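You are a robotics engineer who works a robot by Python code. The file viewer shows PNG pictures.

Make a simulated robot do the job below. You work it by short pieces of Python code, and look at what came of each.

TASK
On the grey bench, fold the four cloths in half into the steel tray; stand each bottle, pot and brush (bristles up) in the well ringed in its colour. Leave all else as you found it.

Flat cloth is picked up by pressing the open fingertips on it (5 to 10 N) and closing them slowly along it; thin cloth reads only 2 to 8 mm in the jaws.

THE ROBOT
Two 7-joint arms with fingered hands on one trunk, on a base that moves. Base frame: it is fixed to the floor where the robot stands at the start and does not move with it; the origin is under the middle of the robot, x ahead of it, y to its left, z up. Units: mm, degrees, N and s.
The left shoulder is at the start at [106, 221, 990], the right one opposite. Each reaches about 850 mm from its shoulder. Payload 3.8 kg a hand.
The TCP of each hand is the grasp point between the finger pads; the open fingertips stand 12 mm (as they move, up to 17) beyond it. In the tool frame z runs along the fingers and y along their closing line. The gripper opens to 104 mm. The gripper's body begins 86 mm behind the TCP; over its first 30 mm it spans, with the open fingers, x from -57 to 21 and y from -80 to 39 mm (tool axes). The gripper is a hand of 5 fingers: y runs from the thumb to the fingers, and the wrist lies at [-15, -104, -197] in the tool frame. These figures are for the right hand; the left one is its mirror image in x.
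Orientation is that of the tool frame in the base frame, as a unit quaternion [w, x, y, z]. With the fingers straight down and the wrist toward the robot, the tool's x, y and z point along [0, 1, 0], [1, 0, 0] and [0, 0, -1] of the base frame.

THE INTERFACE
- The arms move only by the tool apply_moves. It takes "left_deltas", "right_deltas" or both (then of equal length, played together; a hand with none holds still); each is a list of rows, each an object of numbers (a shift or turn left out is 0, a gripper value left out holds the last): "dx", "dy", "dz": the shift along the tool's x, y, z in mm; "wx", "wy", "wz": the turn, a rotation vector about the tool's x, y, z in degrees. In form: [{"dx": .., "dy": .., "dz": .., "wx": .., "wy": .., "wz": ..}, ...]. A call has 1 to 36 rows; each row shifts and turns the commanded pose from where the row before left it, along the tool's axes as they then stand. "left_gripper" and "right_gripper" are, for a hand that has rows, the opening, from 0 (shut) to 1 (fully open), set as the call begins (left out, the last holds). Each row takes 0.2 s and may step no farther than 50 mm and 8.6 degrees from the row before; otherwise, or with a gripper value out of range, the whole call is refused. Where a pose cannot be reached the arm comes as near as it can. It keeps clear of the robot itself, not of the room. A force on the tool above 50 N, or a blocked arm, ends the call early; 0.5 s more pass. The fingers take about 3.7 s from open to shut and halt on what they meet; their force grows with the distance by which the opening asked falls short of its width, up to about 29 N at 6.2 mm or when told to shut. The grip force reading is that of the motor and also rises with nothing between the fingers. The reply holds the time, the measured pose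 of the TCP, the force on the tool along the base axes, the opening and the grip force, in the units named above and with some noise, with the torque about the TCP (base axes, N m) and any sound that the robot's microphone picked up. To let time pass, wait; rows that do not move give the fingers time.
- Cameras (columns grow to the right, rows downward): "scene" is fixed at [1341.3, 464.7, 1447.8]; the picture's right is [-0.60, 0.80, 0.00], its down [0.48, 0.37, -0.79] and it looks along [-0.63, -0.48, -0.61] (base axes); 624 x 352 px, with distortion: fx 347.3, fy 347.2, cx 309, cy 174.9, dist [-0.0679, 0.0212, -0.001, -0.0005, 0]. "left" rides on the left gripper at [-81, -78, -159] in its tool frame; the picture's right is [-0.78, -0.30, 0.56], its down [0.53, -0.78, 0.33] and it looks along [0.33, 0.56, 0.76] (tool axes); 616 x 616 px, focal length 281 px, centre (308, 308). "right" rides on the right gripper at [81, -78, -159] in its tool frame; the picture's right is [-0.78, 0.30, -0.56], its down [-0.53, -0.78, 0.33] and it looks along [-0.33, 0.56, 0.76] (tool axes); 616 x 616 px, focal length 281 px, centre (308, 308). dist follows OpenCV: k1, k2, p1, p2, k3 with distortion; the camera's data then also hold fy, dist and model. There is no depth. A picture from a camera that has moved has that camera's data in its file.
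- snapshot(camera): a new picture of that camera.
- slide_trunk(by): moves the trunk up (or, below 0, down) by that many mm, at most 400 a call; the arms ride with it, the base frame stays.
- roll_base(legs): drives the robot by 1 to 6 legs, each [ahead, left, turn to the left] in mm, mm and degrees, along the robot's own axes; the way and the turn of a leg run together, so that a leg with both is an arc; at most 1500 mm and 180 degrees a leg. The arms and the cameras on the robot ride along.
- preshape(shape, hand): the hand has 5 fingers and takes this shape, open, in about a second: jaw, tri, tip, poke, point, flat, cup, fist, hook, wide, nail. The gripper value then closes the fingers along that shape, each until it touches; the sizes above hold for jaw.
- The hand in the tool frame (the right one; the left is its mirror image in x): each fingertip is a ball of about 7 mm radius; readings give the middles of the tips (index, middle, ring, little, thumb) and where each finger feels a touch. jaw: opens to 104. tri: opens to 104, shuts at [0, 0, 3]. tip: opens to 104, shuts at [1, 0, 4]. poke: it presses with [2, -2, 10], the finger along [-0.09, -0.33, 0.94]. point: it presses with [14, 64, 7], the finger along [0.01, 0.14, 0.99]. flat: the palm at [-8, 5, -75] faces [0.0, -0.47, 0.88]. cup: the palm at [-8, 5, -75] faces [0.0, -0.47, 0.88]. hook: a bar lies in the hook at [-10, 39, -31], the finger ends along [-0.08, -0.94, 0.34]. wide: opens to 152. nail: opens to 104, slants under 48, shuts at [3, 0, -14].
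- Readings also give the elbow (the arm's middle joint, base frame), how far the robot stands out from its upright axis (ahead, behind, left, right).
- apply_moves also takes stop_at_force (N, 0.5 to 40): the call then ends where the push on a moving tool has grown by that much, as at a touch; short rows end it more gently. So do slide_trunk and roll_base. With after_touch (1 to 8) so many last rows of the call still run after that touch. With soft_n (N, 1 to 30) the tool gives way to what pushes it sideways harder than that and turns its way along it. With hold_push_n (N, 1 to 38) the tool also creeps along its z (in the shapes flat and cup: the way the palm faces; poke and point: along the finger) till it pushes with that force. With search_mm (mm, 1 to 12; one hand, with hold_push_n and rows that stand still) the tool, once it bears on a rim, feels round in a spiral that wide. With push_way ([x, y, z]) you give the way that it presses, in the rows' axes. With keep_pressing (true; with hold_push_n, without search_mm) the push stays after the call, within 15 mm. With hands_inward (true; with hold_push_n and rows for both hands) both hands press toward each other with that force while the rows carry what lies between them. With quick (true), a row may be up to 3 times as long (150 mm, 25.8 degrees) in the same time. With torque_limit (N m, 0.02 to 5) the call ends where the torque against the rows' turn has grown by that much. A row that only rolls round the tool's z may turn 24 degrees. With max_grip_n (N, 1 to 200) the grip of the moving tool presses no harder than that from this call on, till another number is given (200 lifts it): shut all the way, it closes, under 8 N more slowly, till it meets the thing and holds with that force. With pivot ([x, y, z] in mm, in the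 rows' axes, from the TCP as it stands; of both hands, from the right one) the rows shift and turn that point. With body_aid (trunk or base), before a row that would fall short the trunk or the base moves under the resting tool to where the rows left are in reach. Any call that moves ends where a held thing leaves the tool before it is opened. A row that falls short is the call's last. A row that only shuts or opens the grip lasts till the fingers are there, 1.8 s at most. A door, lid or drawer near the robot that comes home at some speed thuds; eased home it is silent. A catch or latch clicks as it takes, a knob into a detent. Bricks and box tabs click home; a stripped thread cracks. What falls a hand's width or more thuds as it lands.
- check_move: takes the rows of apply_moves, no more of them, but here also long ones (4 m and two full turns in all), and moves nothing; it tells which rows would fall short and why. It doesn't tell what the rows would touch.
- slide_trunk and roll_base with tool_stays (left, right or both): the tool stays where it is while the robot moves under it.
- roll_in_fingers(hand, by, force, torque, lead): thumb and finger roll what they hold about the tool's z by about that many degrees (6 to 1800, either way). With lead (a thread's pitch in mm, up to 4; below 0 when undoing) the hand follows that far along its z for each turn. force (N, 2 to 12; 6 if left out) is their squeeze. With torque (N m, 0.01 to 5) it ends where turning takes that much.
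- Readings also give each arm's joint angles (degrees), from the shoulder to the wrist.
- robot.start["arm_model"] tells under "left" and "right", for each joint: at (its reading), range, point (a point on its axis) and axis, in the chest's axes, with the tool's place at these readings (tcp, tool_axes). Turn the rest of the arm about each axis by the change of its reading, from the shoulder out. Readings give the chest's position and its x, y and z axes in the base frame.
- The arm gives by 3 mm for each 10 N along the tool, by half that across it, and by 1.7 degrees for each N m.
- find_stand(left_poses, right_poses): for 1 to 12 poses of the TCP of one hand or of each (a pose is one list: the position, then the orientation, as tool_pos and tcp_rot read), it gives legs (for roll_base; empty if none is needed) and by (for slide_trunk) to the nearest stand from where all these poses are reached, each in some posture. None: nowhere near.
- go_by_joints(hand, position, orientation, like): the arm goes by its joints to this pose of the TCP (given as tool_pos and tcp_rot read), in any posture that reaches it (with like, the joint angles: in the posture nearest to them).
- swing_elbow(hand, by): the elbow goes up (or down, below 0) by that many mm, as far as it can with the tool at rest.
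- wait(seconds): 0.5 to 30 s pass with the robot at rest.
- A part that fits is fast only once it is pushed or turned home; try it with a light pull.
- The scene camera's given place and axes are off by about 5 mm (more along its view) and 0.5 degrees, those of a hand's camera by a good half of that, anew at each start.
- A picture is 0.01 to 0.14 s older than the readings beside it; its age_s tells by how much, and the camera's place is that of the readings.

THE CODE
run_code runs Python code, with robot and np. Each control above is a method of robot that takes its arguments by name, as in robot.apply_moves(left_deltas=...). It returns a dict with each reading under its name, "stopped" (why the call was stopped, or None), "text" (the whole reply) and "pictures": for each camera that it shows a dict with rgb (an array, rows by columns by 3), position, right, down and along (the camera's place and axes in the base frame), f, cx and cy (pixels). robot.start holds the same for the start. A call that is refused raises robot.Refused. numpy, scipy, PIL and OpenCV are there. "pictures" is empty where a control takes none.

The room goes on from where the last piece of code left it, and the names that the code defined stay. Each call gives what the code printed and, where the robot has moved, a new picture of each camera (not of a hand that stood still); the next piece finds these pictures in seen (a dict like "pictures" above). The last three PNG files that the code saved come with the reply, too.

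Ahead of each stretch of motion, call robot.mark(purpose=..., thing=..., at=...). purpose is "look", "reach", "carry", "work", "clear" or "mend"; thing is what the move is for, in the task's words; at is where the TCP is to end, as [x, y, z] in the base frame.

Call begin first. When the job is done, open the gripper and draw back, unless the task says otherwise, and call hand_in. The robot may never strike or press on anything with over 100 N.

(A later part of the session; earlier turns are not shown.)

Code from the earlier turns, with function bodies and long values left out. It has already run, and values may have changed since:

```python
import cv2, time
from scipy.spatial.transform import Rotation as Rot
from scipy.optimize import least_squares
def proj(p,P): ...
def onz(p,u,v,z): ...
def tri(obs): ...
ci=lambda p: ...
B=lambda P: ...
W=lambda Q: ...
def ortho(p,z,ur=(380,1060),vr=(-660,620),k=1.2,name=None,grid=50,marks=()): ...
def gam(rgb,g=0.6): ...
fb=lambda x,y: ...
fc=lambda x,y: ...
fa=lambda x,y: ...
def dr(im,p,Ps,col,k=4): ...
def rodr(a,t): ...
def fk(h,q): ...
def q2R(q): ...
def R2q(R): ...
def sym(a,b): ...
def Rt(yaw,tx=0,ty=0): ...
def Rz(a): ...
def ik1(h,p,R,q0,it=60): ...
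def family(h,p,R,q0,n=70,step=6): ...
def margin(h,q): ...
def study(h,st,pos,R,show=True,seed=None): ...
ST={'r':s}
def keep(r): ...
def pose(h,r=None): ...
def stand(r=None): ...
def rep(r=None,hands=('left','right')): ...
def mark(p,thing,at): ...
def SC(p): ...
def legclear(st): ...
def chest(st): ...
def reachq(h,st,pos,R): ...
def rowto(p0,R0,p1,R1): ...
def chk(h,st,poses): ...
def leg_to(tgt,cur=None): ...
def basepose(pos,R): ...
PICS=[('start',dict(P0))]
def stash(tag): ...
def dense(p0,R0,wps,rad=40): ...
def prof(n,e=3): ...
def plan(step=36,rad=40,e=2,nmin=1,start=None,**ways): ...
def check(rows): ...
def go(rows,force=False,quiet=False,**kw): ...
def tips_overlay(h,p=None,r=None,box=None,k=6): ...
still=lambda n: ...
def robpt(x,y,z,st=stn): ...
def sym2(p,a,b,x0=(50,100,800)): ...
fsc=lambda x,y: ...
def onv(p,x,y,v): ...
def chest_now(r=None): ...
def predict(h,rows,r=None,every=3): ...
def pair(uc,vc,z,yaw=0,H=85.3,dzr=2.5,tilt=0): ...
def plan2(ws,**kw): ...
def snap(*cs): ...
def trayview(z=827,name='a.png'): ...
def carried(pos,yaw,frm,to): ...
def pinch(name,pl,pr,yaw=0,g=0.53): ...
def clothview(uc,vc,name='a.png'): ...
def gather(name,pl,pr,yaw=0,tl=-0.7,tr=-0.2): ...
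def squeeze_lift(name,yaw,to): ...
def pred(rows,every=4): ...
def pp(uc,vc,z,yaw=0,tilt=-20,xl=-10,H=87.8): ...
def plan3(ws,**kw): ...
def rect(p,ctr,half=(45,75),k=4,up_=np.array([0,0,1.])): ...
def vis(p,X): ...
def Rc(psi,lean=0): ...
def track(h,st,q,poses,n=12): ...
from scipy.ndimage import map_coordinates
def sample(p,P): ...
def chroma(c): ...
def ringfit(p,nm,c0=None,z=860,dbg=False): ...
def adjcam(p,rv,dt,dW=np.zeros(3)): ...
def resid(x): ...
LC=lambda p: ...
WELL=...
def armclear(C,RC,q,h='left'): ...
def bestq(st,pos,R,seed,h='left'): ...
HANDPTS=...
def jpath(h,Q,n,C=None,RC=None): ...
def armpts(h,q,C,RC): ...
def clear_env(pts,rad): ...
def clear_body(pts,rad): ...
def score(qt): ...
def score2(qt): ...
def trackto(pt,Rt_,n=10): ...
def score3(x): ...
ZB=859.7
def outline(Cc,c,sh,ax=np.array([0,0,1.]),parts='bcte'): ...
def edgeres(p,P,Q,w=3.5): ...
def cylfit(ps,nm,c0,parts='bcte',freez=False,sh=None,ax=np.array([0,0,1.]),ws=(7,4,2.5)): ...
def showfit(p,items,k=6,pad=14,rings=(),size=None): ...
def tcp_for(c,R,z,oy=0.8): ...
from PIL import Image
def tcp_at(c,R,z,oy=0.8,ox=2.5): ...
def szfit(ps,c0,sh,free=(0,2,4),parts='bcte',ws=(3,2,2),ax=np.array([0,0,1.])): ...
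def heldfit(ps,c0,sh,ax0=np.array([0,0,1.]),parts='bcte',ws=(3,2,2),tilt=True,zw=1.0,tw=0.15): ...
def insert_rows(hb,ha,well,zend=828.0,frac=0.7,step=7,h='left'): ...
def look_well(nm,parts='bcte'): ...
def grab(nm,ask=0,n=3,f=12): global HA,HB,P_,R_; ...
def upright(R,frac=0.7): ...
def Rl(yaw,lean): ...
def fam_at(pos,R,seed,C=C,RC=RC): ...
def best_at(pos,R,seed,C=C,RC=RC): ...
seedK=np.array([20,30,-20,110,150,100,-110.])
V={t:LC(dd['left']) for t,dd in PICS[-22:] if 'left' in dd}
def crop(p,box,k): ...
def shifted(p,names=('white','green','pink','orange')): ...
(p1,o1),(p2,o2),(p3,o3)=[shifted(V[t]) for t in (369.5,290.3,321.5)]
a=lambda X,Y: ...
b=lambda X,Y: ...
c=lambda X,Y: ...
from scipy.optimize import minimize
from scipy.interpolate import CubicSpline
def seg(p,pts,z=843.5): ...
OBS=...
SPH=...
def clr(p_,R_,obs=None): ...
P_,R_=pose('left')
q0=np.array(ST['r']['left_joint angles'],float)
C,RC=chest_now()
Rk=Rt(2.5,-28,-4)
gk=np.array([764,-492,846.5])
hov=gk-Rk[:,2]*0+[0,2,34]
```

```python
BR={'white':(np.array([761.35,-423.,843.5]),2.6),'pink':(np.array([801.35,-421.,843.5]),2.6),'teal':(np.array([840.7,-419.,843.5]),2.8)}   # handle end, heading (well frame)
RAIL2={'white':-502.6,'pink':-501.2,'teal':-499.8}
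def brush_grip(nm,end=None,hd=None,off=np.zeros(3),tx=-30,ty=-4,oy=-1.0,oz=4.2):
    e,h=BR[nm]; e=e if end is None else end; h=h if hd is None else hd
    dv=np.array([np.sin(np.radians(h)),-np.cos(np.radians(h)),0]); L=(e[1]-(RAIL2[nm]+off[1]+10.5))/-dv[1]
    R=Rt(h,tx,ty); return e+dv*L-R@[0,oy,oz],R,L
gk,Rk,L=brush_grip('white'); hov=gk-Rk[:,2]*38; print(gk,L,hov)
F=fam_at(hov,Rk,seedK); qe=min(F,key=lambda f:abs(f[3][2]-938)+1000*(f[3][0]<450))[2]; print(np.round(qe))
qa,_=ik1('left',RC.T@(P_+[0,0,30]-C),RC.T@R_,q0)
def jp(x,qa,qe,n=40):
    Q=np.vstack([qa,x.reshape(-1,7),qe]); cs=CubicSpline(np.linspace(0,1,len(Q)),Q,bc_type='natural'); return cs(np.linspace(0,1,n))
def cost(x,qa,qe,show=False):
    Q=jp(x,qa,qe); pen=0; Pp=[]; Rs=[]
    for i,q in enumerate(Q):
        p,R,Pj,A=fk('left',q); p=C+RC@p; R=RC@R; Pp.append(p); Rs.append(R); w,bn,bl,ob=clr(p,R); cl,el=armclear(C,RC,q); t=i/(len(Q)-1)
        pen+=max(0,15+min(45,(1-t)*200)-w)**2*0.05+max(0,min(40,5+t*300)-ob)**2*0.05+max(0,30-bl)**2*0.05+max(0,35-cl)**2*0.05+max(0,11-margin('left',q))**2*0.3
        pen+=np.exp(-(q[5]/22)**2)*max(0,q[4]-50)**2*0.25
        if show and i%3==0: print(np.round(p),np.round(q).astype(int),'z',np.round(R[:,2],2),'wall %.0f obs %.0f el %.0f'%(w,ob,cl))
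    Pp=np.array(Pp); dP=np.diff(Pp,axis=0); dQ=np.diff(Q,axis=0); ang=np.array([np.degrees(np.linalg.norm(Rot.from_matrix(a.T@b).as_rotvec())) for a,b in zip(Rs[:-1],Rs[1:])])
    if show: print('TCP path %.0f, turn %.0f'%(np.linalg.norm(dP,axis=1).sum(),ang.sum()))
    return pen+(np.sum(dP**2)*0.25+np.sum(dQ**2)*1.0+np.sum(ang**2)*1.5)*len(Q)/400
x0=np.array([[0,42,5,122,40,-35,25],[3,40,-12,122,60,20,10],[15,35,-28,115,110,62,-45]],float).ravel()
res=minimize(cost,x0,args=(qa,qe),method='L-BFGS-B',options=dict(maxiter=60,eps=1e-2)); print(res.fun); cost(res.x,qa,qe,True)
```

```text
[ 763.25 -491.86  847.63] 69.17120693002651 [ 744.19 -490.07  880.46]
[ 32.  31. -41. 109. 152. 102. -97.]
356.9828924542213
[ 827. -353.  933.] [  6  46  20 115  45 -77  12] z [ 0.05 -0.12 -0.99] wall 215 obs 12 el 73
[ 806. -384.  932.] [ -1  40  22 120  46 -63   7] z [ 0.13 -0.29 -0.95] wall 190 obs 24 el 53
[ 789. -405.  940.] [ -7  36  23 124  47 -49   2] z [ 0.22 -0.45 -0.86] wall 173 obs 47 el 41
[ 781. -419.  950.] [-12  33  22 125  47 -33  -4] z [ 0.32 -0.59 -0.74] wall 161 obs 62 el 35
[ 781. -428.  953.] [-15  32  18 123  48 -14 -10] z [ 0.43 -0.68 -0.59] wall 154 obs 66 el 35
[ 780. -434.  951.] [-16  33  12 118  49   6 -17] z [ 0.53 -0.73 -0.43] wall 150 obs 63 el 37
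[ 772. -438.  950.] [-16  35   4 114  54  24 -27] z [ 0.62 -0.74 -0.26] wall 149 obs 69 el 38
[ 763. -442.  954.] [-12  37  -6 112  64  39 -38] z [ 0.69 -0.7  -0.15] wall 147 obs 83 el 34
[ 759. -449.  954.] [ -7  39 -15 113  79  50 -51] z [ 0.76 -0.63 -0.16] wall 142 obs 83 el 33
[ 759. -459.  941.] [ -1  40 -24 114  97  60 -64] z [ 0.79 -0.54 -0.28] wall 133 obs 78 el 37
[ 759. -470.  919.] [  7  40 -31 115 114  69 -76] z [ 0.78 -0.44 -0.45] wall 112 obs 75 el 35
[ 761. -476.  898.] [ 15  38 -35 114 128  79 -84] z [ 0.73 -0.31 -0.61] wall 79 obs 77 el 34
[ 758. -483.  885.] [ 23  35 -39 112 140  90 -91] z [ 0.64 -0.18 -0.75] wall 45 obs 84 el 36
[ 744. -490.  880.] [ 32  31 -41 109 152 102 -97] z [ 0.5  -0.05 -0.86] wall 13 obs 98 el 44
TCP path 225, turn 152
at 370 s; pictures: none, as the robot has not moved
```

```python
Qp=jp(res.x,qa,qe,41); poses=[]
for q in Qp:
    p,R,_,_=fk('left',q); poses.append((C+RC@p,RC@R))
# model error is spread so that the path starts at the measured pose and ends at the hover
dp0=P_+[0,0,30]-poses[0][0]; print(dp0,poses[-1][0]-hov)
wps=[(P_+[0,0,26],R_)]+[(p,R) for p,R in poses[2:-1:2]]+[(hov+[0,2,0],Rk)]
rows=plan(step=34,rad=14,e=2,left=wps); print(len(rows['left_deltas']),check(rows))
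o=pred(rows,every=2)['left']
cup=(np.array([771,-358,960.]),Rc(-25,-4))
more=plan(step=100,rad=30,e=0,start={'left':(hov+[0,2,0],Rk)},left=[(hov+[10,30,80],Rk),cup])
print(len(more['left_deltas']),check({'left_deltas':rows['left_deltas']+more['left_deltas']}))
```

```text
[ 0. -0. -0.] [-0.  0.  0.]
26 every row is in reach
left 0 [ 826.65 -352.98  914.32] [  4  44  20 115  44 -74  11] el [566. -13. 960.] wr [ 753. -246. 1097.]
left 2 [ 813.58 -372.94  931.  ] [  2  41  21 118  45 -69   8] el [553. -13. 950.] wr [ 737. -243. 1096.]
left 4 [ 794.1  -398.58  936.73] [ -3  34  23 123  46 -56   1] el [517. -10. 928.] wr [ 711. -236. 1066.]
left 6 [ 782.72 -415.59  947.31] [ -8  29  23 125  48 -41  -7] el [482.  -7. 914.] wr [ 690. -231. 1034.]
left 8 [ 781.27 -426.46  953.13] [-12  27  20 123  53 -21 -19] el [462.   3. 912.] wr [ 677. -233.  993.]
left 10 [ 779.78 -433.67  951.42] [-17  34  12 119  60   5 -27] el [478.  29. 934.] wr [ 666. -241.  945.]
left 12 [ 770.32 -438.52  950.98] [-15  34   2 114  54  26 -28] el [479.  22. 929.] wr [ 646. -260.  898.]
left 14 [ 760.43 -446.11  954.83] [-11  21  -1 112  53  32 -36] el [435. -20. 895.] wr [ 610. -299.  880.]
left 16 [ 758.83 -457.84  942.19] [ -9   3   2 114  59  25 -52] el [369. -82. 874.] wr [ 578. -336.  892.]
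left 18 [ 758.93 -468.89  920.08] [ -5 -21   9 115  65  13 -74] el [ 295. -173.  888.] wr [ 560. -367.  912.]
left 20 [ 760.51 -476.19  899.33] [  7 -48  25 114  65   3 -96] el [ 246. -284.  958.] wr [ 553. -399.  935.]
left 22 [ 757.41 -482.56  885.57] [  33  -65   51  112   58    2 -109] el [ 243. -354. 1040.] wr [ 553. -434.  963.]
left 24 [ 746.9  -487.29  880.92] [  56  -70   72  110   59   10 -122] el [ 250. -378. 1086.] wr [ 554. -462.  992.]
left 25 [ 744.19 -488.07  880.46] [  59  -70   74  109   61   13 -125] el [ 251. -380. 1090.] wr [ 555. -468.  998.]
6 every row is in reach
at 370 s; pictures: scene
```

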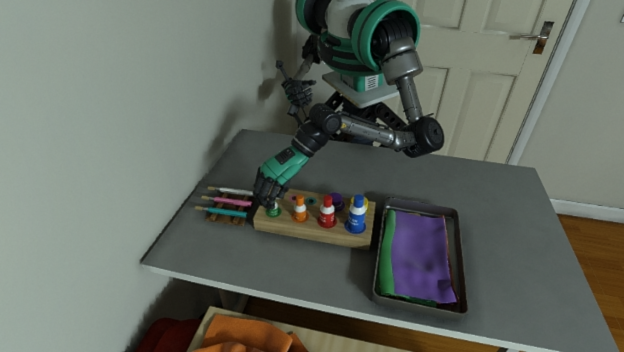

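```python
def linpath(qa,qb,n=21,show=False,obs=None):
    W_=[];Pp=[]
    for t in np.linspace(0,1,n):
        q=qa+(qb-qa)*t; p,R,Pj,A=fk('left',q); p=C+RC@p; R=RC@R; c=clr(p,R,obs); cl,el=armclear(C,RC,q); W_.append((*c,cl)); Pp.append(p)
        if show: print(np.round(p),np.round(q).astype(int),'wall %.0f bench %.0f block %.0f obs %.0f'%c,'arm %.0f'%cl,np.round(el))
    Pp=np.array(Pp); a,b=Pp[0],Pp[-1]; t=((Pp-a)@(b-a)/((b-a)@(b-a))).clip(0,1); dev=np.linalg.norm(Pp-a-t[:,None]*(b-a),axis=1).max()
    W_=np.array(W_); return np.round(W_.min(0)),'dev %.0f len %.0f sink %.0f'%(dev,np.linalg.norm(np.diff(Pp,axis=0),axis=1).sum(),min(a[2],b[2])-Pp[:,2].min())
qa,_=ik1('left',RC.T@(P_+[0,0,34]-C),RC.T@R_,q0)
print('direct',linpath(qa,qe))
for pos,R in (((744,-470,900),Rk),((744,-440,920),Rk),((750,-410,930),Rk),((760,-450,915),Rt(-15,-35,0)),((765,-455,915),Rt(-25,-40,0)),((770,-460,915),Rt(-35,-45,0)),((760,-430,925),Rt(-20,-45,0))):
    F=[f for f in fam_at(pos,R,seedK) if f[3][0]>450]; f=min(F,key=lambda f:abs(f[3][2]-938)); qb=f[2]
    print(pos,np.round(R[:,2],2),np.round(qb).astype(int),'m %.0f'%f[0],linpath(qa,qb))
    q=qb.copy(); tr=track('left',None,q,[(np.array(pos,float),R),(hov,Rk),(gk,Rk)]) if False else None
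    for (pa,Ra),(pb,Rb_) in (((np.array(pos,float),R),(hov,Rk)),((hov,Rk),(gk,Rk))):
        rv=Rot.from_matrix(Ra.T@Rb_).as_rotvec()
        for t in np.linspace(0,1,9)[1:]: q,ok=ik1('left',RC.T@(pa+(pb-pa)*t-C),RC.T@Ra@Rot.from_rotvec(rv*t).as_matrix(),q,30)
    print('    at the brush',np.round(q).astype(int),np.round(armclear(C,RC,q)[1]))
```

```text
direct (array([13., 37., 61., 15., 44.]), 'dev 258 len 629 sink 0')
(744, -470, 900) [ 0.5  -0.05 -0.86] [  30   34  -39  114  153  103 -100] m 11 (array([29., 56., 62., 15., 48.]), 'dev 263 len 646 sink 0')
    at the brush [ 31  31 -41 103 151  96 -94] [ 574. -144.  934.]
(744, -440, 920) [ 0.5  -0.05 -0.86] [  25   36  -32  122  153  104 -104] m 11 (array([42., 76., 60., 15., 45.]), 'dev 266 len 661 sink 0')
    at the brush [ 29  29 -38 103 149  94 -96] [ 563. -145.  926.]
(750, -410, 930) [ 0.5  -0.05 -0.86] [  18   38  -25  127  153  103 -107] m 11 (array([53., 86., 51., 15., 43.]), 'dev 269 len 667 sink 0')
    at the brush [ 27  27 -35 103 147  93 -98] [ 553. -146.  919.]
(760, -450, 915) [ 0.55 -0.15 -0.82] [  15   41  -26  124  153   84 -110] m 11 (array([46., 70., 58., 15., 47.]), 'dev 236 len 590 sink 0')
    at the brush [  25   24  -32  103  144   92 -101] [ 540. -149.  911.]
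(765, -455, 915) [ 0.58 -0.27 -0.77] [   6   42  -19  126  151   68 -111] m 13 (array([53., 68., 59., 15., 47.]), 'dev 202 len 520 sink 0')
    at the brush [  22   19  -27  103  139   88 -105] [ 515. -155.  898.]
(770, -460, 915) [ 0.58 -0.41 -0.71] [  -3   40   -9  125  150   49 -114] m 14 (array([65., 67., 55., 15., 41.]), 'dev 164 len 441 sink 0')
    at the brush [  18   12  -20  103  133   83 -110] [ 481. -166.  886.]
(760, -430, 925) [ 0.66 -0.24 -0.71] [   1   41  -18  129  141   71 -108] m 15 (array([57., 77., 49., 15., 42.]), 'dev 196 len 506 sink 0')
    at the brush [  21   17  -25  103  137   87 -106] [ 507. -157.  895.]
at 370 s; pictures: none, as the robot has not moved
```

```python
def simq(q,ps,n=8,show=False,obs=None):
    out=[]
    for (pa,Ra),(pb,Rb_) in zip(ps[:-1],ps[1:]):
        rv=Rot.from_matrix(Ra.T@Rb_).as_rotvec(); pa=np.array(pa,float); pb=np.array(pb,float)
        for t in np.linspace(0,1,n+1)[1:]:
            p=pa+(pb-pa)*t; R=Ra@Rot.from_rotvec(rv*t).as_matrix(); q,ok=ik1('left',RC.T@(p-C),RC.T@R,q,30); cl,el=armclear(C,RC,q); out.append((*clr(p,R,obs),cl,margin('left',q)))
        if show: print('   ',np.round(pb),np.round(q).astype(int),'el',np.round(el),'min wall/bench/block/obs/arm/margin',np.round(np.min(out[-n:],0)))
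    return q,np.min(out,0)
pb_=np.array([746,-462,900.]); F=[f for f in fam_at(pb_,Rk,seedK) if f[3][0]>450]; qb=min(F,key=lambda f:abs(f[3][2]-950))[2]; print('qb',np.round(qb))
for pm,Rm in (((800,-400,945),Rt(-45,-25,0)),((800,-420,950),Rt(-45,-35,0)),((790,-420,950),Rt(-45,-45,0)),((780,-430,940),Rt(-50,-40,0)),((780,-430,940),Rt(-60,-40,0)),((780,-440,930),Rt(-50,-50,0)),((770,-450,925),Rt(-60,-45,0))):
    qm,m=simq(q0,[(P_,R_),(P_+[0,0,30],R_),(pm,Rm)])
    print(pm,np.round(Rm[:,2],2),np.round(qm).astype(int),np.round(armclear(C,RC,qm)[1]),np.round(m),linpath(qm,qb))
print('cycle')
q=qb; ps=[(pb_,Rk),(hov,Rk),(gk,Rk)]
q,_=simq(q,ps,show=True)
for nm,nx,psi in (('white','pink',-25),('pink','teal',-25),('teal',None,-18)):
    g_,Rg_,L=brush_grip(nm); Rcu=Rc(psi,-4); w=np.r_[WELL[nm],ZB+5+L]-Rcu@[0,0,4]
    ps=[(g_,Rg_),(g_+[-3,6,40],Rg_),(w+[-5,-55,25],Rot.from_matrix(Rg_).as_matrix()@Rot.from_rotvec(Rot.from_matrix(Rg_.T@Rcu).as_rotvec()*0.7).as_matrix()),(w+[0,0,10],Rcu),(w-[0,0,17],Rcu),(w-[0,0,10]-Rcu[:,2]*40,Rcu)]
    if nx:
        g2,R2,_=brush_grip(nx); ps+=[(np.array([725,-420,935.]),Rcu@Rot.from_rotvec(Rot.from_matrix(Rcu.T@R2).as_rotvec()*0.6).as_matrix()),(g2-R2[:,2]*38,R2),(g2,R2)]
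    print(nm); q,_=simq(q,ps,show=True)
```

```text
qb [ 31.  38. -40. 116. 156. 104. -97.]
(800, -400, 945) [ 0.3  -0.3  -0.91] [ -1  36  17 127  27 -61  16] [526. -17. 929.] [176.  72.  34.   2.  36.  17.] (array([35., 56., 58., 40., 35.]), 'dev 278 len 654 sink 0')
(800, -420, 950) [ 0.41 -0.41 -0.82] [ -3  29  16 127  19 -49  15] [498. -26. 911.] [160.  72.  34.   2.  18.  17.] (array([41., 56., 58., 54., 18.]), 'dev 267 len 629 sink 0')
(790, -420, 950) [ 0.5  -0.5  -0.71] [ -8  21  17 129  15 -35  11] [450. -26. 896.] [162.  72.  34.   2.   3.  15.] (array([41., 56., 58., 60.,  3.]), 'dev 247 len 582 sink 0')
(780, -430, 940) [ 0.41 -0.49 -0.77] [ -7  26  16 127  23 -39   8] [472. -19. 905.] [150.  72.  34.   2.  12.  17.] (array([41., 56., 58., 64., 11.]), 'dev 244 len 575 sink 0')
(780, -430, 940) [ 0.32 -0.56 -0.77] [ -8  31  20 123  48 -36 -10] [490.  -3. 919.] [149.  72.  34.   2.  26.  20.] (array([41., 56., 58., 68., 23.]), 'dev 209 len 490 sink 0')
(780, -440, 930) [ 0.49 -0.59 -0.64] [-10  20  14 124  22 -22   3] [442. -23. 895.] [142.  72.  34.   2.   2.  18.] (array([41., 56., 53., 63.,  1.]), 'dev 219 len 508 sink 0')
(770, -450, 925) [ 0.35 -0.61 -0.71] [ -9  30  14 121  44 -26 -10] [481.  -4. 914.] [130.  72.  34.   2.  21.  21.] (array([41., 56., 54., 72., 19.]), 'dev 195 len 456 sink 0')
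cycle
    [ 744. -490.  880.] [ 33  33 -43 109 153 102 -96] el [ 584. -147.  943.] min wall/bench/block/obs/arm/margin [13. 37. 57. 80. 50.  9.]
    [ 763. -492.  848.] [ 32  33 -43 103 153  97 -92] el [ 581. -143.  940.] min wall/bench/block/obs/arm/margin [11.  4. 49. 87. 47. 11.]
white
    [ 760. -486.  888.] [ 34  34 -42 108 155 101 -97] el [ 590. -142.  948.] min wall/bench/block/obs/arm/margin [12.  9. 49. 85. 48.  9.]
    [ 763. -410.  959.] [ 13  39 -33 122 126  99 -35] el [553. -60. 930.] min wall/bench/block/obs/arm/margin [35. 52. 52. 51. 37. 12.]
    [ 768. -355.  944.] [  4  37 -29 117 116 101  -2] el [528. -38. 921.] min wall/bench/block/obs/arm/margin [166.  52.  26.  35.  28.  14.]
    [ 768. -355.  917.] [  4  36 -30 113 115 100   2] el [522. -40. 917.] min wall/bench/block/obs/arm/margin [197.  25.   0.  32.  24.  14.]
    [ 732. -338.  921.] [ -1  37 -32 119 112 104   2] el [511. -22. 919.] min wall/bench/block/obs/arm/margin [199.  25.   1.  37.  24.  11.]
    [ 725. -420.  935.] [ 14  40 -36 128 135 103 -63] el [558. -62. 933.] min wall/bench/block/obs/arm/margin [122.  39.  16.  68.  29.  11.]
    [ 784. -489.  880.] [ 34  34 -39 104 155  96 -97] el [ 588. -143.  947.] min wall/bench/block/obs/arm/margin [14. 37. 49. 66. 41.  9.]
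    [ 803. -490.  848.] [ 33  33 -39  98 155  91 -94] el [ 586. -143.  944.] min wall/bench/block/obs/arm/margin [12.  4. 48. 71. 51.  9.]
pink
    [ 800. -484.  888.] [ 34  35 -37 104 157  95 -98] el [ 594. -140.  952.] min wall/bench/block/obs/arm/margin [13.  9. 48. 68. 52.  7.]
    [ 763. -367.  959.] [  2  43 -25 128 127  98 -33] el [543. -16. 940.] min wall/bench/block/obs/arm/margin [41. 52. 49. 31. 47. 10.]
    [ 768. -312.  944.] [ -7  40 -21 123 116  99   0] el [513.   3. 933.] min wall/bench/block/obs/arm/margin [209.  52.  26.  28.  40.  16.]
    [ 768. -312.  917.] [ -7  39 -23 118 115  98   4] el [507.   1. 928.] min wall/bench/block/obs/arm/margin [241.  25.   1.  27.  35.  17.]
    [ 732. -295.  921.] [-12  40 -24 124 112 102   4] el [495.  19. 934.] min wall/bench/block/obs/arm/margin [243.  26.   1.  27.  36.  13.]
    [ 725. -420.  935.] [ 11  37 -33 128 132 100 -65] el [544. -63. 923.] min wall/bench/block/obs/arm/margin [121.  39.  16.  44.  30.  14.]
    [ 824. -487.  880.] [  34   33  -34   99  156   90 -100] el [ 590. -146.  948.] min wall/bench/block/obs/arm/margin [15. 37. 49. 50. 32.  8.]
    [ 843. -489.  848.] [ 34  33 -35  93 155  85 -96] el [ 587. -148.  946.] min wall/bench/block/obs/arm/margin [13.  4. 46. 63. 53.  8.]
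teal
    [ 840. -483.  888.] [  35   34  -33   99  157   89 -101] el [ 595. -143.  953.] min wall/bench/block/obs/arm/margin [14.  9. 46. 63. 54.  7.]
    [ 763. -324.  960.] [ -6  42 -19 131 123  99 -33] el [522.   7. 940.] min wall/bench/block/obs/arm/margin [46. 52. 46.  7. 47. 10.]
    [ 768. -269.  945.] [-12  37 -15 124 114 101  -1] el [489.  15. 929.] min wall/bench/block/obs/arm/margin [234.  53.  28.   6.  36.  14.]
    [ 768. -269.  918.] [-12  36 -17 120 113 100   4] el [484.  13. 925.] min wall/bench/block/obs/arm/margin [257.  26.   1.   0.  32.  14.]
    [ 730. -257.  922.] [-17  36 -19 125 109 104   3] el [469.  29. 930.] min wall/bench/block/obs/arm/margin [258.  27.   2.   4.  33.  11.]
at 370 s; pictures: none, as the robot has not moved
```

```python
def segcost(qa,qb,n=9):
    Pp=[];Rs=[];pen=0
    for t in np.linspace(0,1,n):
        q=qa+(qb-qa)*t; p,R,_,_=fk('left',q); p=C+RC@p; R=RC@R; Pp.append(p); Rs.append(R); w,bn,bl,ob=clr(p,R); cl,el=armclear(C,RC,q)
        pen+=0.1*(max(0,40-w)**2+max(0,55-bn)**2+max(0,50-bl)**2+max(0,45-cl)**2+(max(0,45-ob)**2 if t>0.2 else 0))
    ang=sum(np.degrees(np.linalg.norm(Rot.from_matrix(a.T@b).as_rotvec())) for a,b in zip(Rs[:-1],Rs[1:]))
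    return np.linalg.norm(np.diff(Pp,axis=0),axis=1).sum()+1.0*ang+0.5*np.linalg.norm(qb-qa)+pen
qa,_=simq(q0,[(P_,R_),(P_+[0,0,28],R_),(P_+[-8,-12,42],R_)])
f2=lambda x:segcost(qa,x)+segcost(x,qb)+max(0,16-x[5])**2
rs=minimize(f2,np.array([-10,42,-5,120,100,20,-55.]),method='L-BFGS-B',options=dict(maxiter=50,eps=1e-2)); qm=rs.x; print(rs.fun,np.round(qm))
print(linpath(qa,qm,9,True)); print(linpath(qm,qb,9,True))
```

```text
632.9638548699131 [-23.  53.  10. 117.  94.  15. -45.]
[ 819. -365.  945.] [  9  46  18 116  45 -79  14] wall 203 bench 111 block 72 obs 24 arm 76 [581. -21. 969.]
[ 805. -393.  938.] [  5  47  17 116  51 -67   7] wall 176 bench 100 block 61 obs 29 arm 77 [575.  -9. 970.]
[ 791. -417.  934.] [  1  48  16 117  57 -55  -1] wall 156 bench 94 block 55 obs 49 arm 79 [568.   3. 972.]
[ 778. -436.  934.] [ -3  49  15 117  63 -43  -8] wall 141 bench 91 block 58 obs 65 arm 82 [562.  14. 975.]
[ 769. -448.  937.] [ -7  50  14 117  70 -32 -15] wall 130 bench 91 block 64 obs 71 arm 86 [557.  25. 979.]
[ 766. -453.  941.] [-11  51  13 117  76 -20 -23] wall 126 bench 93 block 70 obs 67 arm 91 [551.  36. 984.]
[ 769. -451.  943.] [-15  52  12 117  82  -8 -30] wall 130 bench 94 block 67 obs 60 arm 96 [546.  46. 989.]
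[ 780. -439.  942.] [-19  53  11 117  88   4 -38] wall 143 bench 92 block 60 obs 52 arm 102 [541.  56. 995.]
[ 795. -418.  936.] [-23  53  10 117  94  15 -45] wall 165 bench 85 block 49 obs 44 arm 103 [ 537.   65. 1002.]
(array([126.,  85.,  49.,  24.,  76.]), 'dev 46 len 153 sink 2')
[ 795. -418.  936.] [-23  53  10 117  94  15 -45] wall 165 bench 85 block 49 obs 44 arm 103 [ 537.   65. 1002.]
[ 810. -428.  962.] [-17  51   4 117 102  27 -51] wall 159 bench 86 block 64 obs 50 arm 93 [540.  48. 986.]
[ 824. -431.  976.] [-10  49  -3 117 110  38 -58] wall 158 bench 87 block 69 obs 56 arm 79 [545.  29. 972.]
[ 833. -433.  978.] [ -3  47  -9 117 117  49 -65] wall 159 bench 91 block 75 obs 62 arm 67 [551.   7. 960.]
[ 835. -436.  969.] [  4  45 -15 117 125  60 -71] wall 148 bench 99 block 75 obs 68 arm 59 [558. -17. 952.]
[ 827. -442.  952.] [ 11  44 -21 116 133  71 -78] wall 118 bench 103 block 76 obs 53 arm 53 [566. -42. 946.]
[ 809. -450.  933.] [ 17  42 -28 116 140  82 -84] wall 90 bench 85 block 75 obs 43 arm 50 [574. -68. 943.]
[ 781. -458.  914.] [ 24  40 -34 116 148  93 -91] wall 63 bench 68 block 65 obs 52 arm 52 [583. -95. 945.]
[ 746. -462.  900.] [ 31  38 -40 116 156 104 -97] wall 41 bench 56 block 58 obs 77 arm 57 [ 592. -122.  950.]
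(array([41., 56., 49., 43., 50.]), 'dev 59 len 191 sink 0')
at 370 s; pictures: none, as the robot has not moved
```

```python
r=go(plan(step=20,rad=12,e=1,left=[(P_+[0,0,28],R_),(P_+[-8,-12,42],R_)]),quiet=True)
mark('reach','white brush',gk)
def joints_to(q):
    C_,RC_=chest_now(); p,R,_,_=fk('left',q); pos,ori=basepose(C_+RC_@p,RC_@R)
    r=keep(robot.go_by_joints(hand='left',position=pos,orientation=[float(t) for t in ori],like=[float(t) for t in q])); rep(hands=['left']); return np.array(r['left_joint angles'],float)
print(np.round(r['left_joint angles']),linpath(np.array(r['left_joint angles'],float),qm))
qn=joints_to(qm)
lp=linpath(qn,qb); print(lp)
if abs(qn-qm).max()<25 and lp[0][0]>35 and lp[0][1:].min()>25: qn=joints_to(qb)
```

```text
[  9.  46.  18. 117.  44. -79.  14.] (array([126.,  85.,  49.,  23.,  76.]), 'dev 46 len 155 sink 2')
t 373.1 stopped None stand [ 189.  -238.6  -50.9] chest [ 193.98 -240.45 1167.2 ]
  left [ 794.93 -418.43  936.3 ] yaw -58.5 z [0.481, -0.703, -0.525] F [-0.62 -0.16  0.3 ] T [0.007, 0.125, -0.025] gap 26.7 gf 0.1
    q [-23  52  11 118  95  14 -47] el [532.26  64.37 996.  ] tips [[-6.2, 21.3, 4.2], [11.0, 20.9, 3.9], [28.4, 22.4, 0.2], [43.1, 23.8, -12.1], [-0.5, -22.0, 3.3]]
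   stops so far 2, the hardest at 75 N
(array([41., 56., 50., 45., 49.]), 'dev 59 len 191 sink 0')
t 375.6 stopped None stand [ 189.  -238.6  -50.9] chest [ 193.83 -240.05 1168.5 ]
  left [ 745.72 -462.32  899.6 ] yaw 2.6 z [0.503, -0.045, -0.863] F [-0.26 -0.32  0.4 ] T [0.009, 0.033, -0.004] gap 26.7 gf 0.1
    q [ 29  36 -39 116 154 104 -99] el [ 584.19 -122.1   944.1 ] tips [[-6.2, 21.3, 4.2], [11.0, 20.9, 3.9], [28.4, 22.4, 0.2], [43.1, 23.8, -12.1], [-0.5, -22.0, 3.3]]
   stops so far 2, the hardest at 75 N
at 376 s; pictures: scene, left
```

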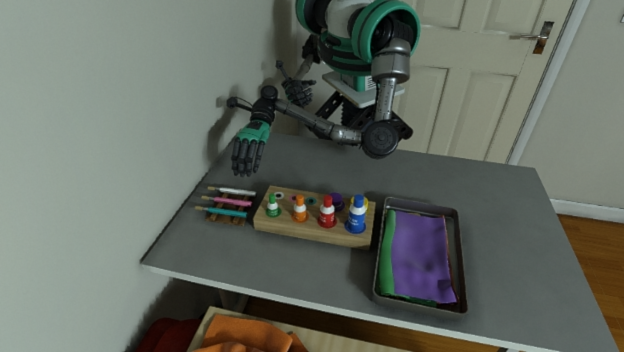

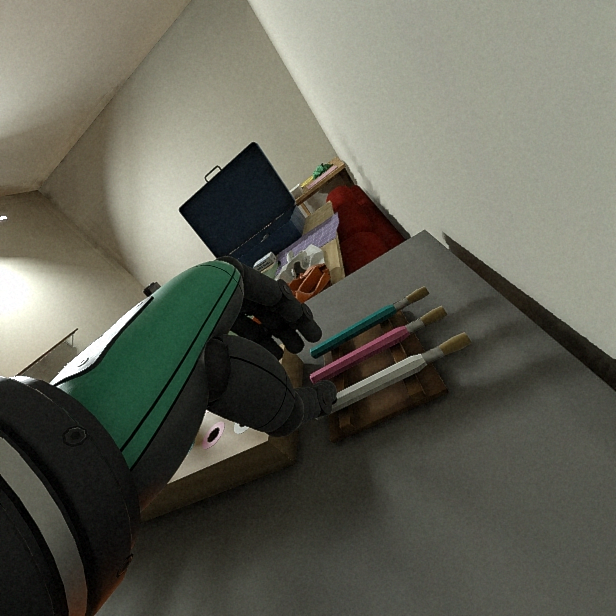

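```python
d=snap('left'); pK=LC(d['left'])
def wire(p,box,k,off=np.zeros(3),extra=()):
    im=crop(p,box,k)
    def px(X): return ((proj(p,W(np.atleast_2d(X)+off))-[box[0],box[1]]+0.5)*k)
    for X in RPTS.values():
        u_,v_=px(np.array(X))[0]; cv2.drawMarker(im,(int(u_),int(v_)),(0,255,255),cv2.MARKER_CROSS,8,1)
    for X in extra:
        for u_,v_ in px(X): cv2.circle(im,(int(u_),int(v_)),1,(255,0,255),-1)
    return im
RPTS={'r2f+':(864.3,-499.3,837),'r2f-':(864.7,-508,837),'r1f+':(861.7,-439.3,837),'r1f-':(862.1,-447.3,837),'pf+':(861.2,-423.9,826.8),'pf-':(865.5,-522.9,826.8),
      'r2n+':(745.1,-503.6,837),'r2n-':(745.7,-512.7,837),'r1n+':(742.8,-443.5,837),'r1n-':(743.5,-452.6,837),'pn+':(742.2,-429.2,826.8),'pn-':(746.2,-528.2,826.8),'teal f':(844.6,-520.3,843.7)}
Image.fromarray(wire(pK,(295,275,485,450),7)).save('a.png')
print(ringfit(pK,'pink'))
```

```text
None
at 376 s; pictures: a.png
```

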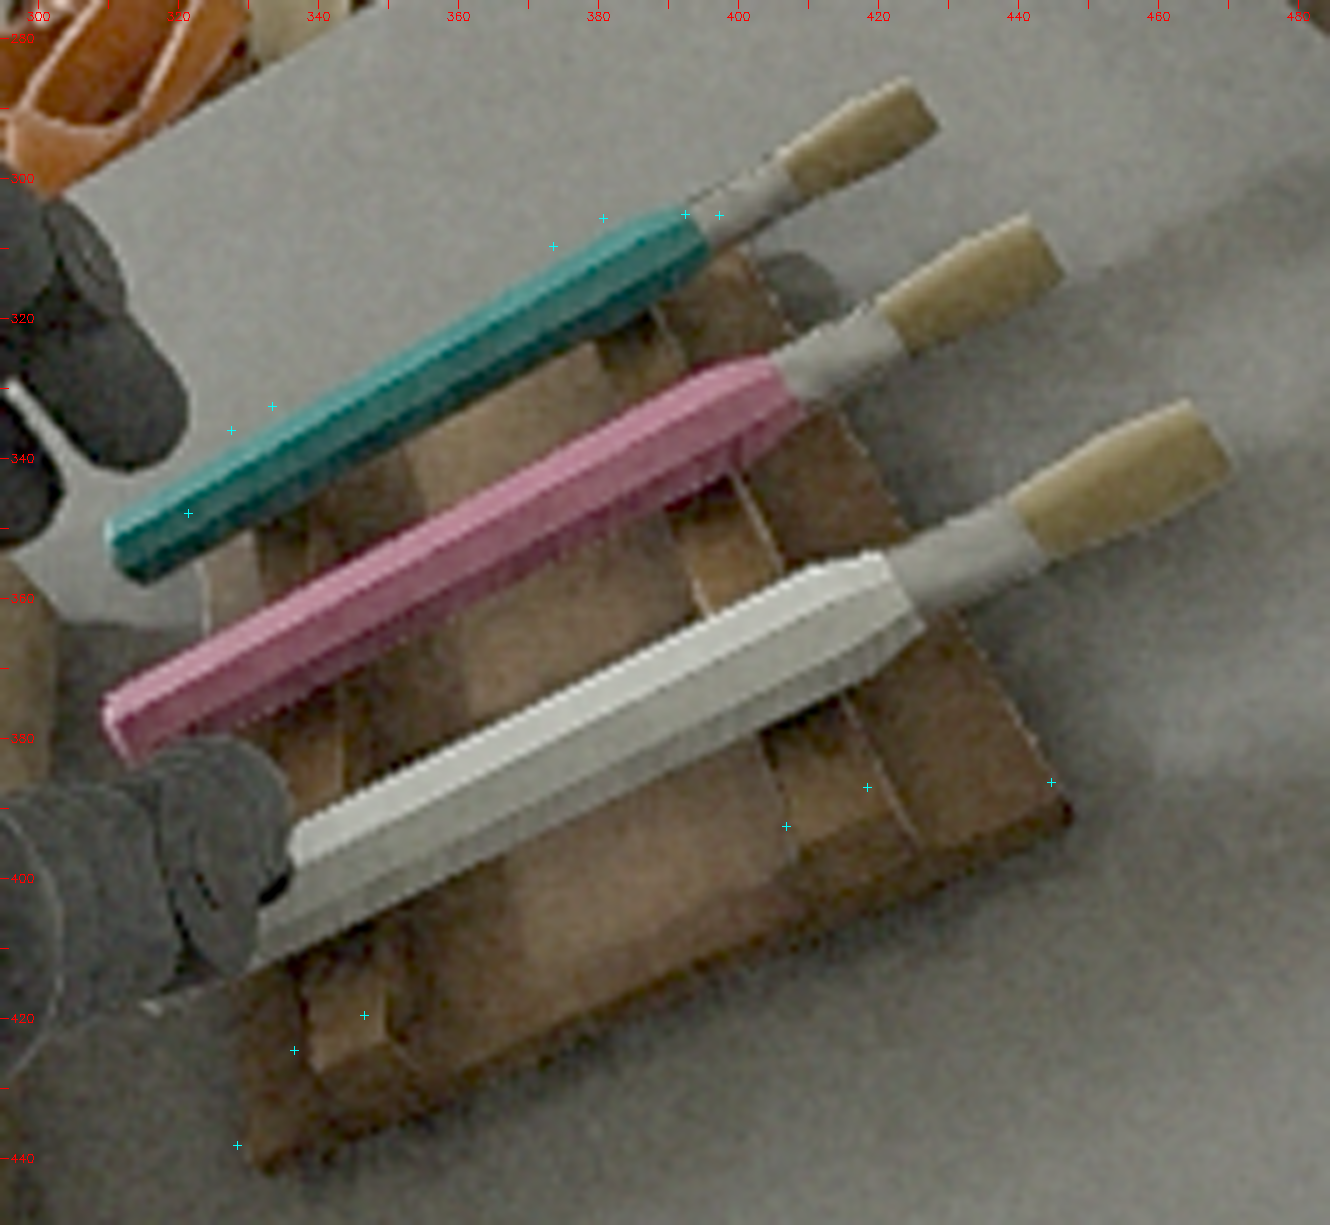

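```python
def edge2(p,uv,n,w=2.2):
    """sub-pixel edge along n (px) near uv, by the colour step; returns offsets and a weight"""
    im=cv2.GaussianBlur(p['rgb'].astype(np.float32),(0,0),0.5); ts=np.arange(-w-1,w+1.01,0.25)
    X=uv[:,None,:]+n[:,None,:]*ts[None,:,None]; ok=((X>1)&(X<614)).all((1,2))
    col=np.stack([map_coordinates(im[...,c],[X[...,1],X[...,0]],order=1,mode='nearest') for c in range(3)],-1)
    col=np.sqrt(col+4)*16; gcol=col[:,4:]-col[:,:-4]; lum=gcol.mean(-1,keepdims=True); G=np.sqrt(((gcol-lum)**2).sum(-1)*6+3*lum[...,0]**2); tt=ts[2:-2]
    G2=G*np.exp(-(tt/(w*1.6))**2); j=G2.argmax(1); ok&=(j>0)&(j<len(tt)-1); j=j.clip(1,len(tt)-2); i=np.arange(len(uv))
    a_,b_,c_=G[i,j-1],G[i,j],G[i,j+1]; den=a_-2*b_+c_; o=tt[j]+0.25*np.where(den<-1e-6,0.5*(a_-c_)/np.minimum(den,-1e-6),0).clip(-1,1)
    return o,ok&(b_>14)
BP=dict(r=6.5,Lh=101.)
def brush_pts(Cc,e,dv,r=None,Lh=None,srange=(5,88),ends=True):
    r=r or BP['r']; Lh=Lh or BP['Lh']; s_=np.linspace(*srange,22); A=e+s_[:,None]*dv; vw=A-Cc; vw-=(vw@dv)[:,None]*dv; vw/=np.linalg.norm(vw,axis=1)[:,None]; sd=np.cross(dv,vw)
    P=[A+sd*r,A-sd*r]; N=[sd,-sd]
    if ends:
        for s0,rr,sg in ((Lh,4.8,1),(0.6,5.6,-1)):
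            a0=e+s0*dv; v0=a0-Cc; toward=(v0@dv)*sg<0; v0-=(v0@dv)*dv; v0/=np.linalg.norm(v0); s1=np.cross(dv,v0); an=np.radians(np.linspace(-35,35,7))
            f=1 if (sg<0 and toward) else -1
            P.append(a0+rr*(f*np.cos(an)[:,None]*v0+np.sin(an)[:,None]*s1)); N.append(np.tile(dv*sg,(7,1)))
    return np.vstack(P),np.vstack(N)
def meas(p,P,N,w):
    uv=proj(p,W(P)); n=proj(p,W(P+N*0.5))-uv; n/=np.linalg.norm(n,axis=1)[:,None]; o,ok=edge2(p,uv,n,w); return uv+n*o[:,None],n,ok
def hdir(h,pitch=0): return np.array([np.sin(np.radians(h))*np.cos(np.radians(pitch)),-np.cos(np.radians(h))*np.cos(np.radians(pitch)),np.sin(np.radians(pitch))])
views=[]
for t in (369.5,365.4,321.5,319.0,315.9,290.3,285.5,335.4,294.6):
    q_,o_=shifted(V[t]); views.append(q_); print(t,o_,end='; ')
print()
BM={}
for nm in BR:
    x=np.r_[BR[nm][0],BR[nm][1],6.5,101.]
    for w in (2.5,2,1.5):
        E=[meas(p,*brush_pts(B(p['position']),x[:3],hdir(x[3]),x[4],x[5]),w) for p in views]
        def rs_(y): return np.concatenate([(((proj(p,W(brush_pts(B(p['position']),y[:3],hdir(y[3]),y[4],y[5])[0]))-e)*n).sum(1))[ok] for p,(e,n,ok) in zip(views,E)])
        f=least_squares(rs_,x,loss='cauchy',f_scale=0.5); x=f.x
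    BM[nm]=x; print(nm,np.round(x,2),'med',np.median(abs(f.fun)).round(2),len(f.fun))
```

```text
369.5 [-0.88 -1.31]; 365.4 [-1.23 -1.67]; 321.5 [-1.76 -1.22]; 319.0 [-0.6  -0.87]; 315.9 [-0.72 -0.75]; 290.3 [ 3.36 -2.26]; 285.5 [ 2.61 -2.45]; 335.4 [-1.12 -1.88]; 294.6 [-0.99 -2.61]; 
white [ 760.98 -421.19  845.07    2.5     6.41  101.34] med 0.19 284
pink [ 801.47 -421.35  843.77    2.29    6.48  100.64] med 0.33 383
teal [ 841.3  -419.36  843.6     2.42    6.35  100.75] med 0.26 521
at 376 s; pictures: none, as the robot has not moved
```

```python
for nm in BR:
    x=BM[nm].copy(); x[2]=843.6; x[4]=6.45; x[5]=100.8
    for w in (2.5,2,1.5):
        E=[meas(p,*brush_pts(B(p['position']),x[:3],hdir(x[3]),x[4],x[5]),w) for p in views]
        def rs_(y): return np.concatenate([(((proj(p,W(brush_pts(B(p['position']),np.r_[y[:2],843.6],hdir(y[2]),6.45,100.8)[0]))-e)*n).sum(1))[ok] for p,(e,n,ok) in zip(views,E)])
        f=least_squares(rs_,x[[0,1,3]],loss='cauchy',f_scale=0.5); x[[0,1,3]]=f.x
    BM[nm]=x; BR[nm]=(x[:3].copy(),x[3]); print(nm,np.round(x,2),np.median(abs(f.fun)).round(2))
BP.update(r=6.45,Lh=100.8)
def rack_off(p,names,o0,prior=None):
    o=np.array(o0,float); Cc=B(p['position'])
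    for w in (3,2,1.5):
        E=[meas(p,*brush_pts(Cc,BR[k][0]+o,hdir(BR[k][1])),w) for k in names]
        def rs_(y): return np.concatenate([(((proj(p,W(brush_pts(Cc,BR[k][0]+y,hdir(BR[k][1]))[0]))-e)*n).sum(1))[ok] for k,(e,n,ok) in zip(names,E)]+[np.repeat((y-(o if prior is None else prior))*(0.001 if prior is None else 0.25),4)])
        f=least_squares(rs_,o,loss='cauchy',f_scale=0.5); o=f.x
    cov=np.linalg.inv(f.jac.T@f.jac); return o,round(float(np.median(abs(f.fun))),2),np.round(np.sqrt(np.diag(cov))*0.5,2)
for o0 in ((0,-1,-3),(-4,-1,0),(-2,-1,-2)): print(rack_off(pK,['white','pink','teal'],o0))
oK=rack_off(pK,['white','pink','teal'],(-2,-1,-2))[0]
Image.fromarray(wire(pK,(295,275,485,450),7,oK,[brush_pts(B(pK['position']),BR[k][0]+oK,hdir(BR[k][1]))[0]-oK for k in BR])).save('a.png')
```

```text
white [ 761.43 -422.62  843.6     2.39    6.45  100.8 ] 0.22
pink [ 801.39 -421.27  843.6     2.38    6.45  100.8 ] 0.3
teal [ 841.28 -419.34  843.6     2.39    6.45  100.8 ] 0.29
(array([ 0.72, -0.7 , -4.72]), 0.24, array([0.39, 0.15, 0.35]))
(array([ 0.7 , -0.7 , -4.71]), 0.24, array([0.4 , 0.15, 0.35]))
(array([ 0.7 , -0.7 , -4.71]), 0.23, array([0.39, 0.15, 0.35]))
at 376 s; pictures: a.png
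```

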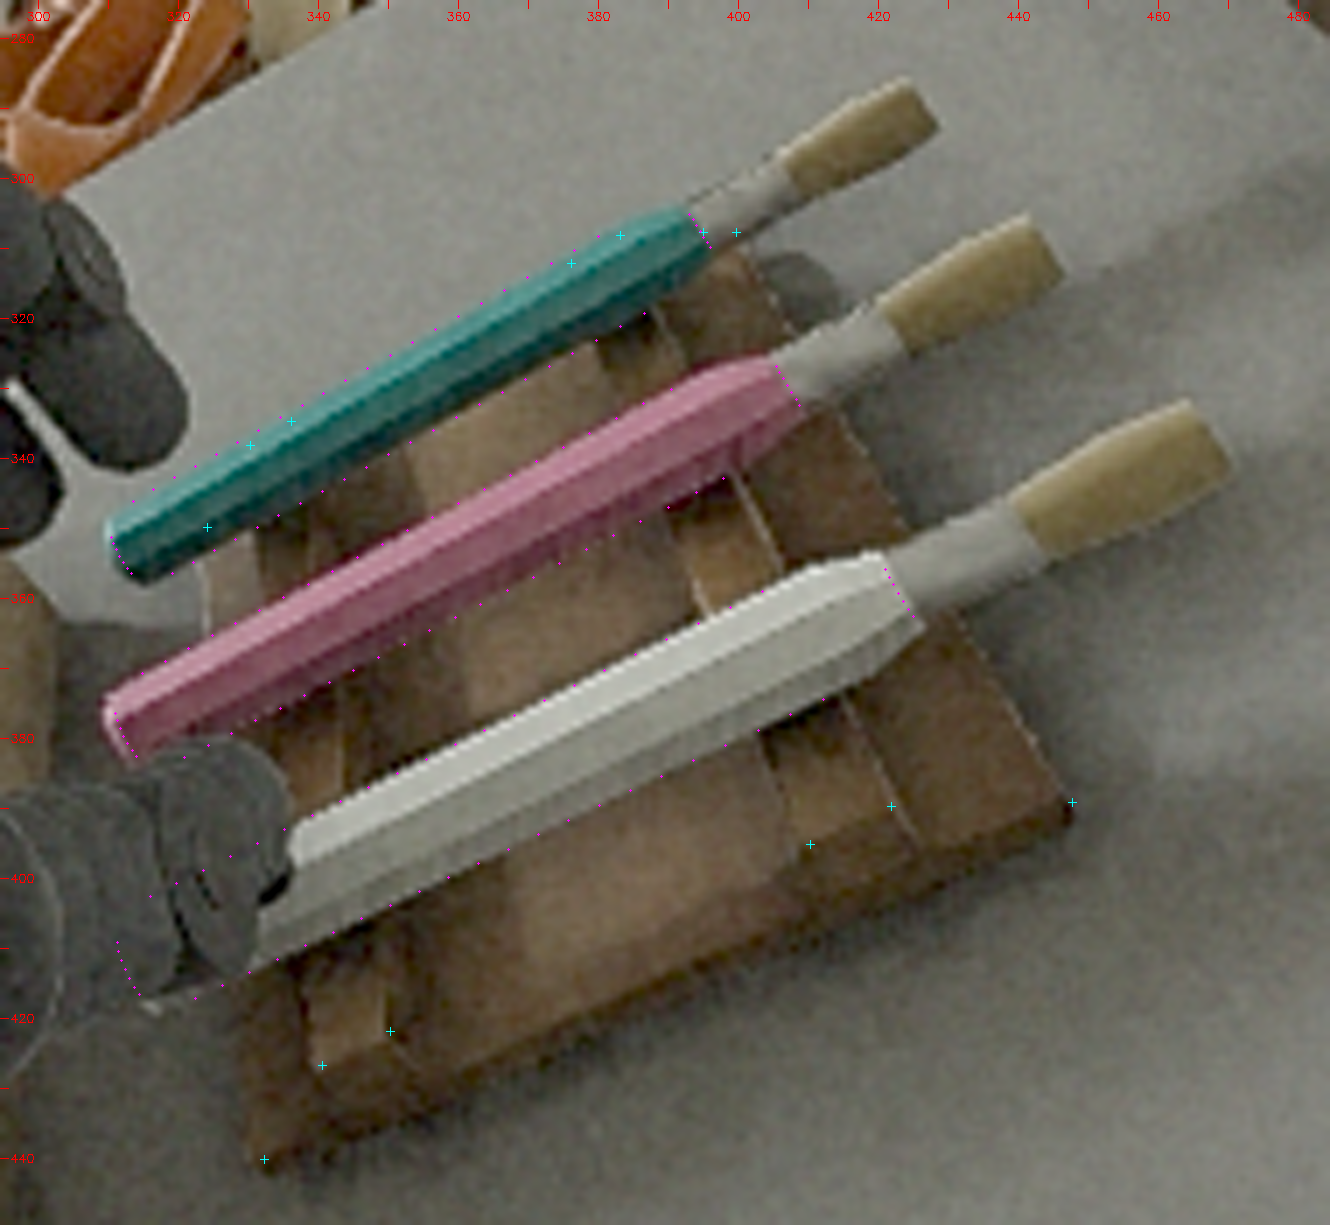

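```python
gk,Rk,L=brush_grip('white',BR['white'][0]+oK,off=oK); print(gk,L,'camera',gk+Rk@[-81,-78,-159])
hov=gk-Rk[:,2]*20
rows=plan(step=20,rad=15,e=2,left=[(gk-Rk[:,2]*38+[0,3,0],Rk),(hov,Rk)]); o=pred(rows,every=2)
mark('reach','white brush',gk)
r=go(rows,left_gripper=21.5/104)
d=snap('left'); pK=LC(d['left']); o2=rack_off(pK,['white','pink','teal'],oK); print(o2)
Image.fromarray(wire(pK,(230,285,440,470),6,o2[0],[brush_pts(B(pK['position']),BR[k][0]+o2[0],hdir(BR[k][1]))[0]-o2[0] for k in BR])).save('a.png')
```

```text
[ 763.8  -492.56  843.02] 69.54262212466223 camera [ 617.16 -568.46  946.27]
left 0 [ 745.47 -468.78  893.55] [ 30  35 -39 114 153 103 -98] el [ 582. -128.  942.] wr [ 556. -449. 1011.]
left 2 [ 749.42 -489.71  867.79] [ 31  32 -41 107 152  99 -96] el [ 576. -144.  937.] wr [ 560. -469.  985.]
left 3 [ 753.77 -491.58  860.3 ] [ 31  31 -42 105 152  98 -95] el [ 575. -144.  936.] wr [ 564. -471.  978.]
t 376.8 stopped None stand [ 189.  -238.5  -50.9] chest [ 193.98 -240.45 1167.6 ]
  left [ 754.32 -491.73  859.9 ] yaw 2.3 z [0.501, -0.05, -0.864] F [-0.54  0.02  0.3 ] T [-0.031, -0.009, 0.009] gap 20.3 gf 0.1
    q [  25   25  -33  106  144   94 -102] el [ 542.67 -148.61  912.  ] tips [[-5.7, 18.1, 3.3], [11.5, 17.3, 4.1], [28.0, 19.3, 0.0], [43.3, 20.7, -11.9], [-0.8, -19.2, 3.4]]
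   left joints allow a turn about the tool's z of [40.0, -90.0]
   stops so far 2, the hardest at 75 N
(array([ 1.69, -1.04, -3.82]), 0.27, array([0.65, 0.22, 0.44]))
at 377 s; pictures: scene, left, a.png
```

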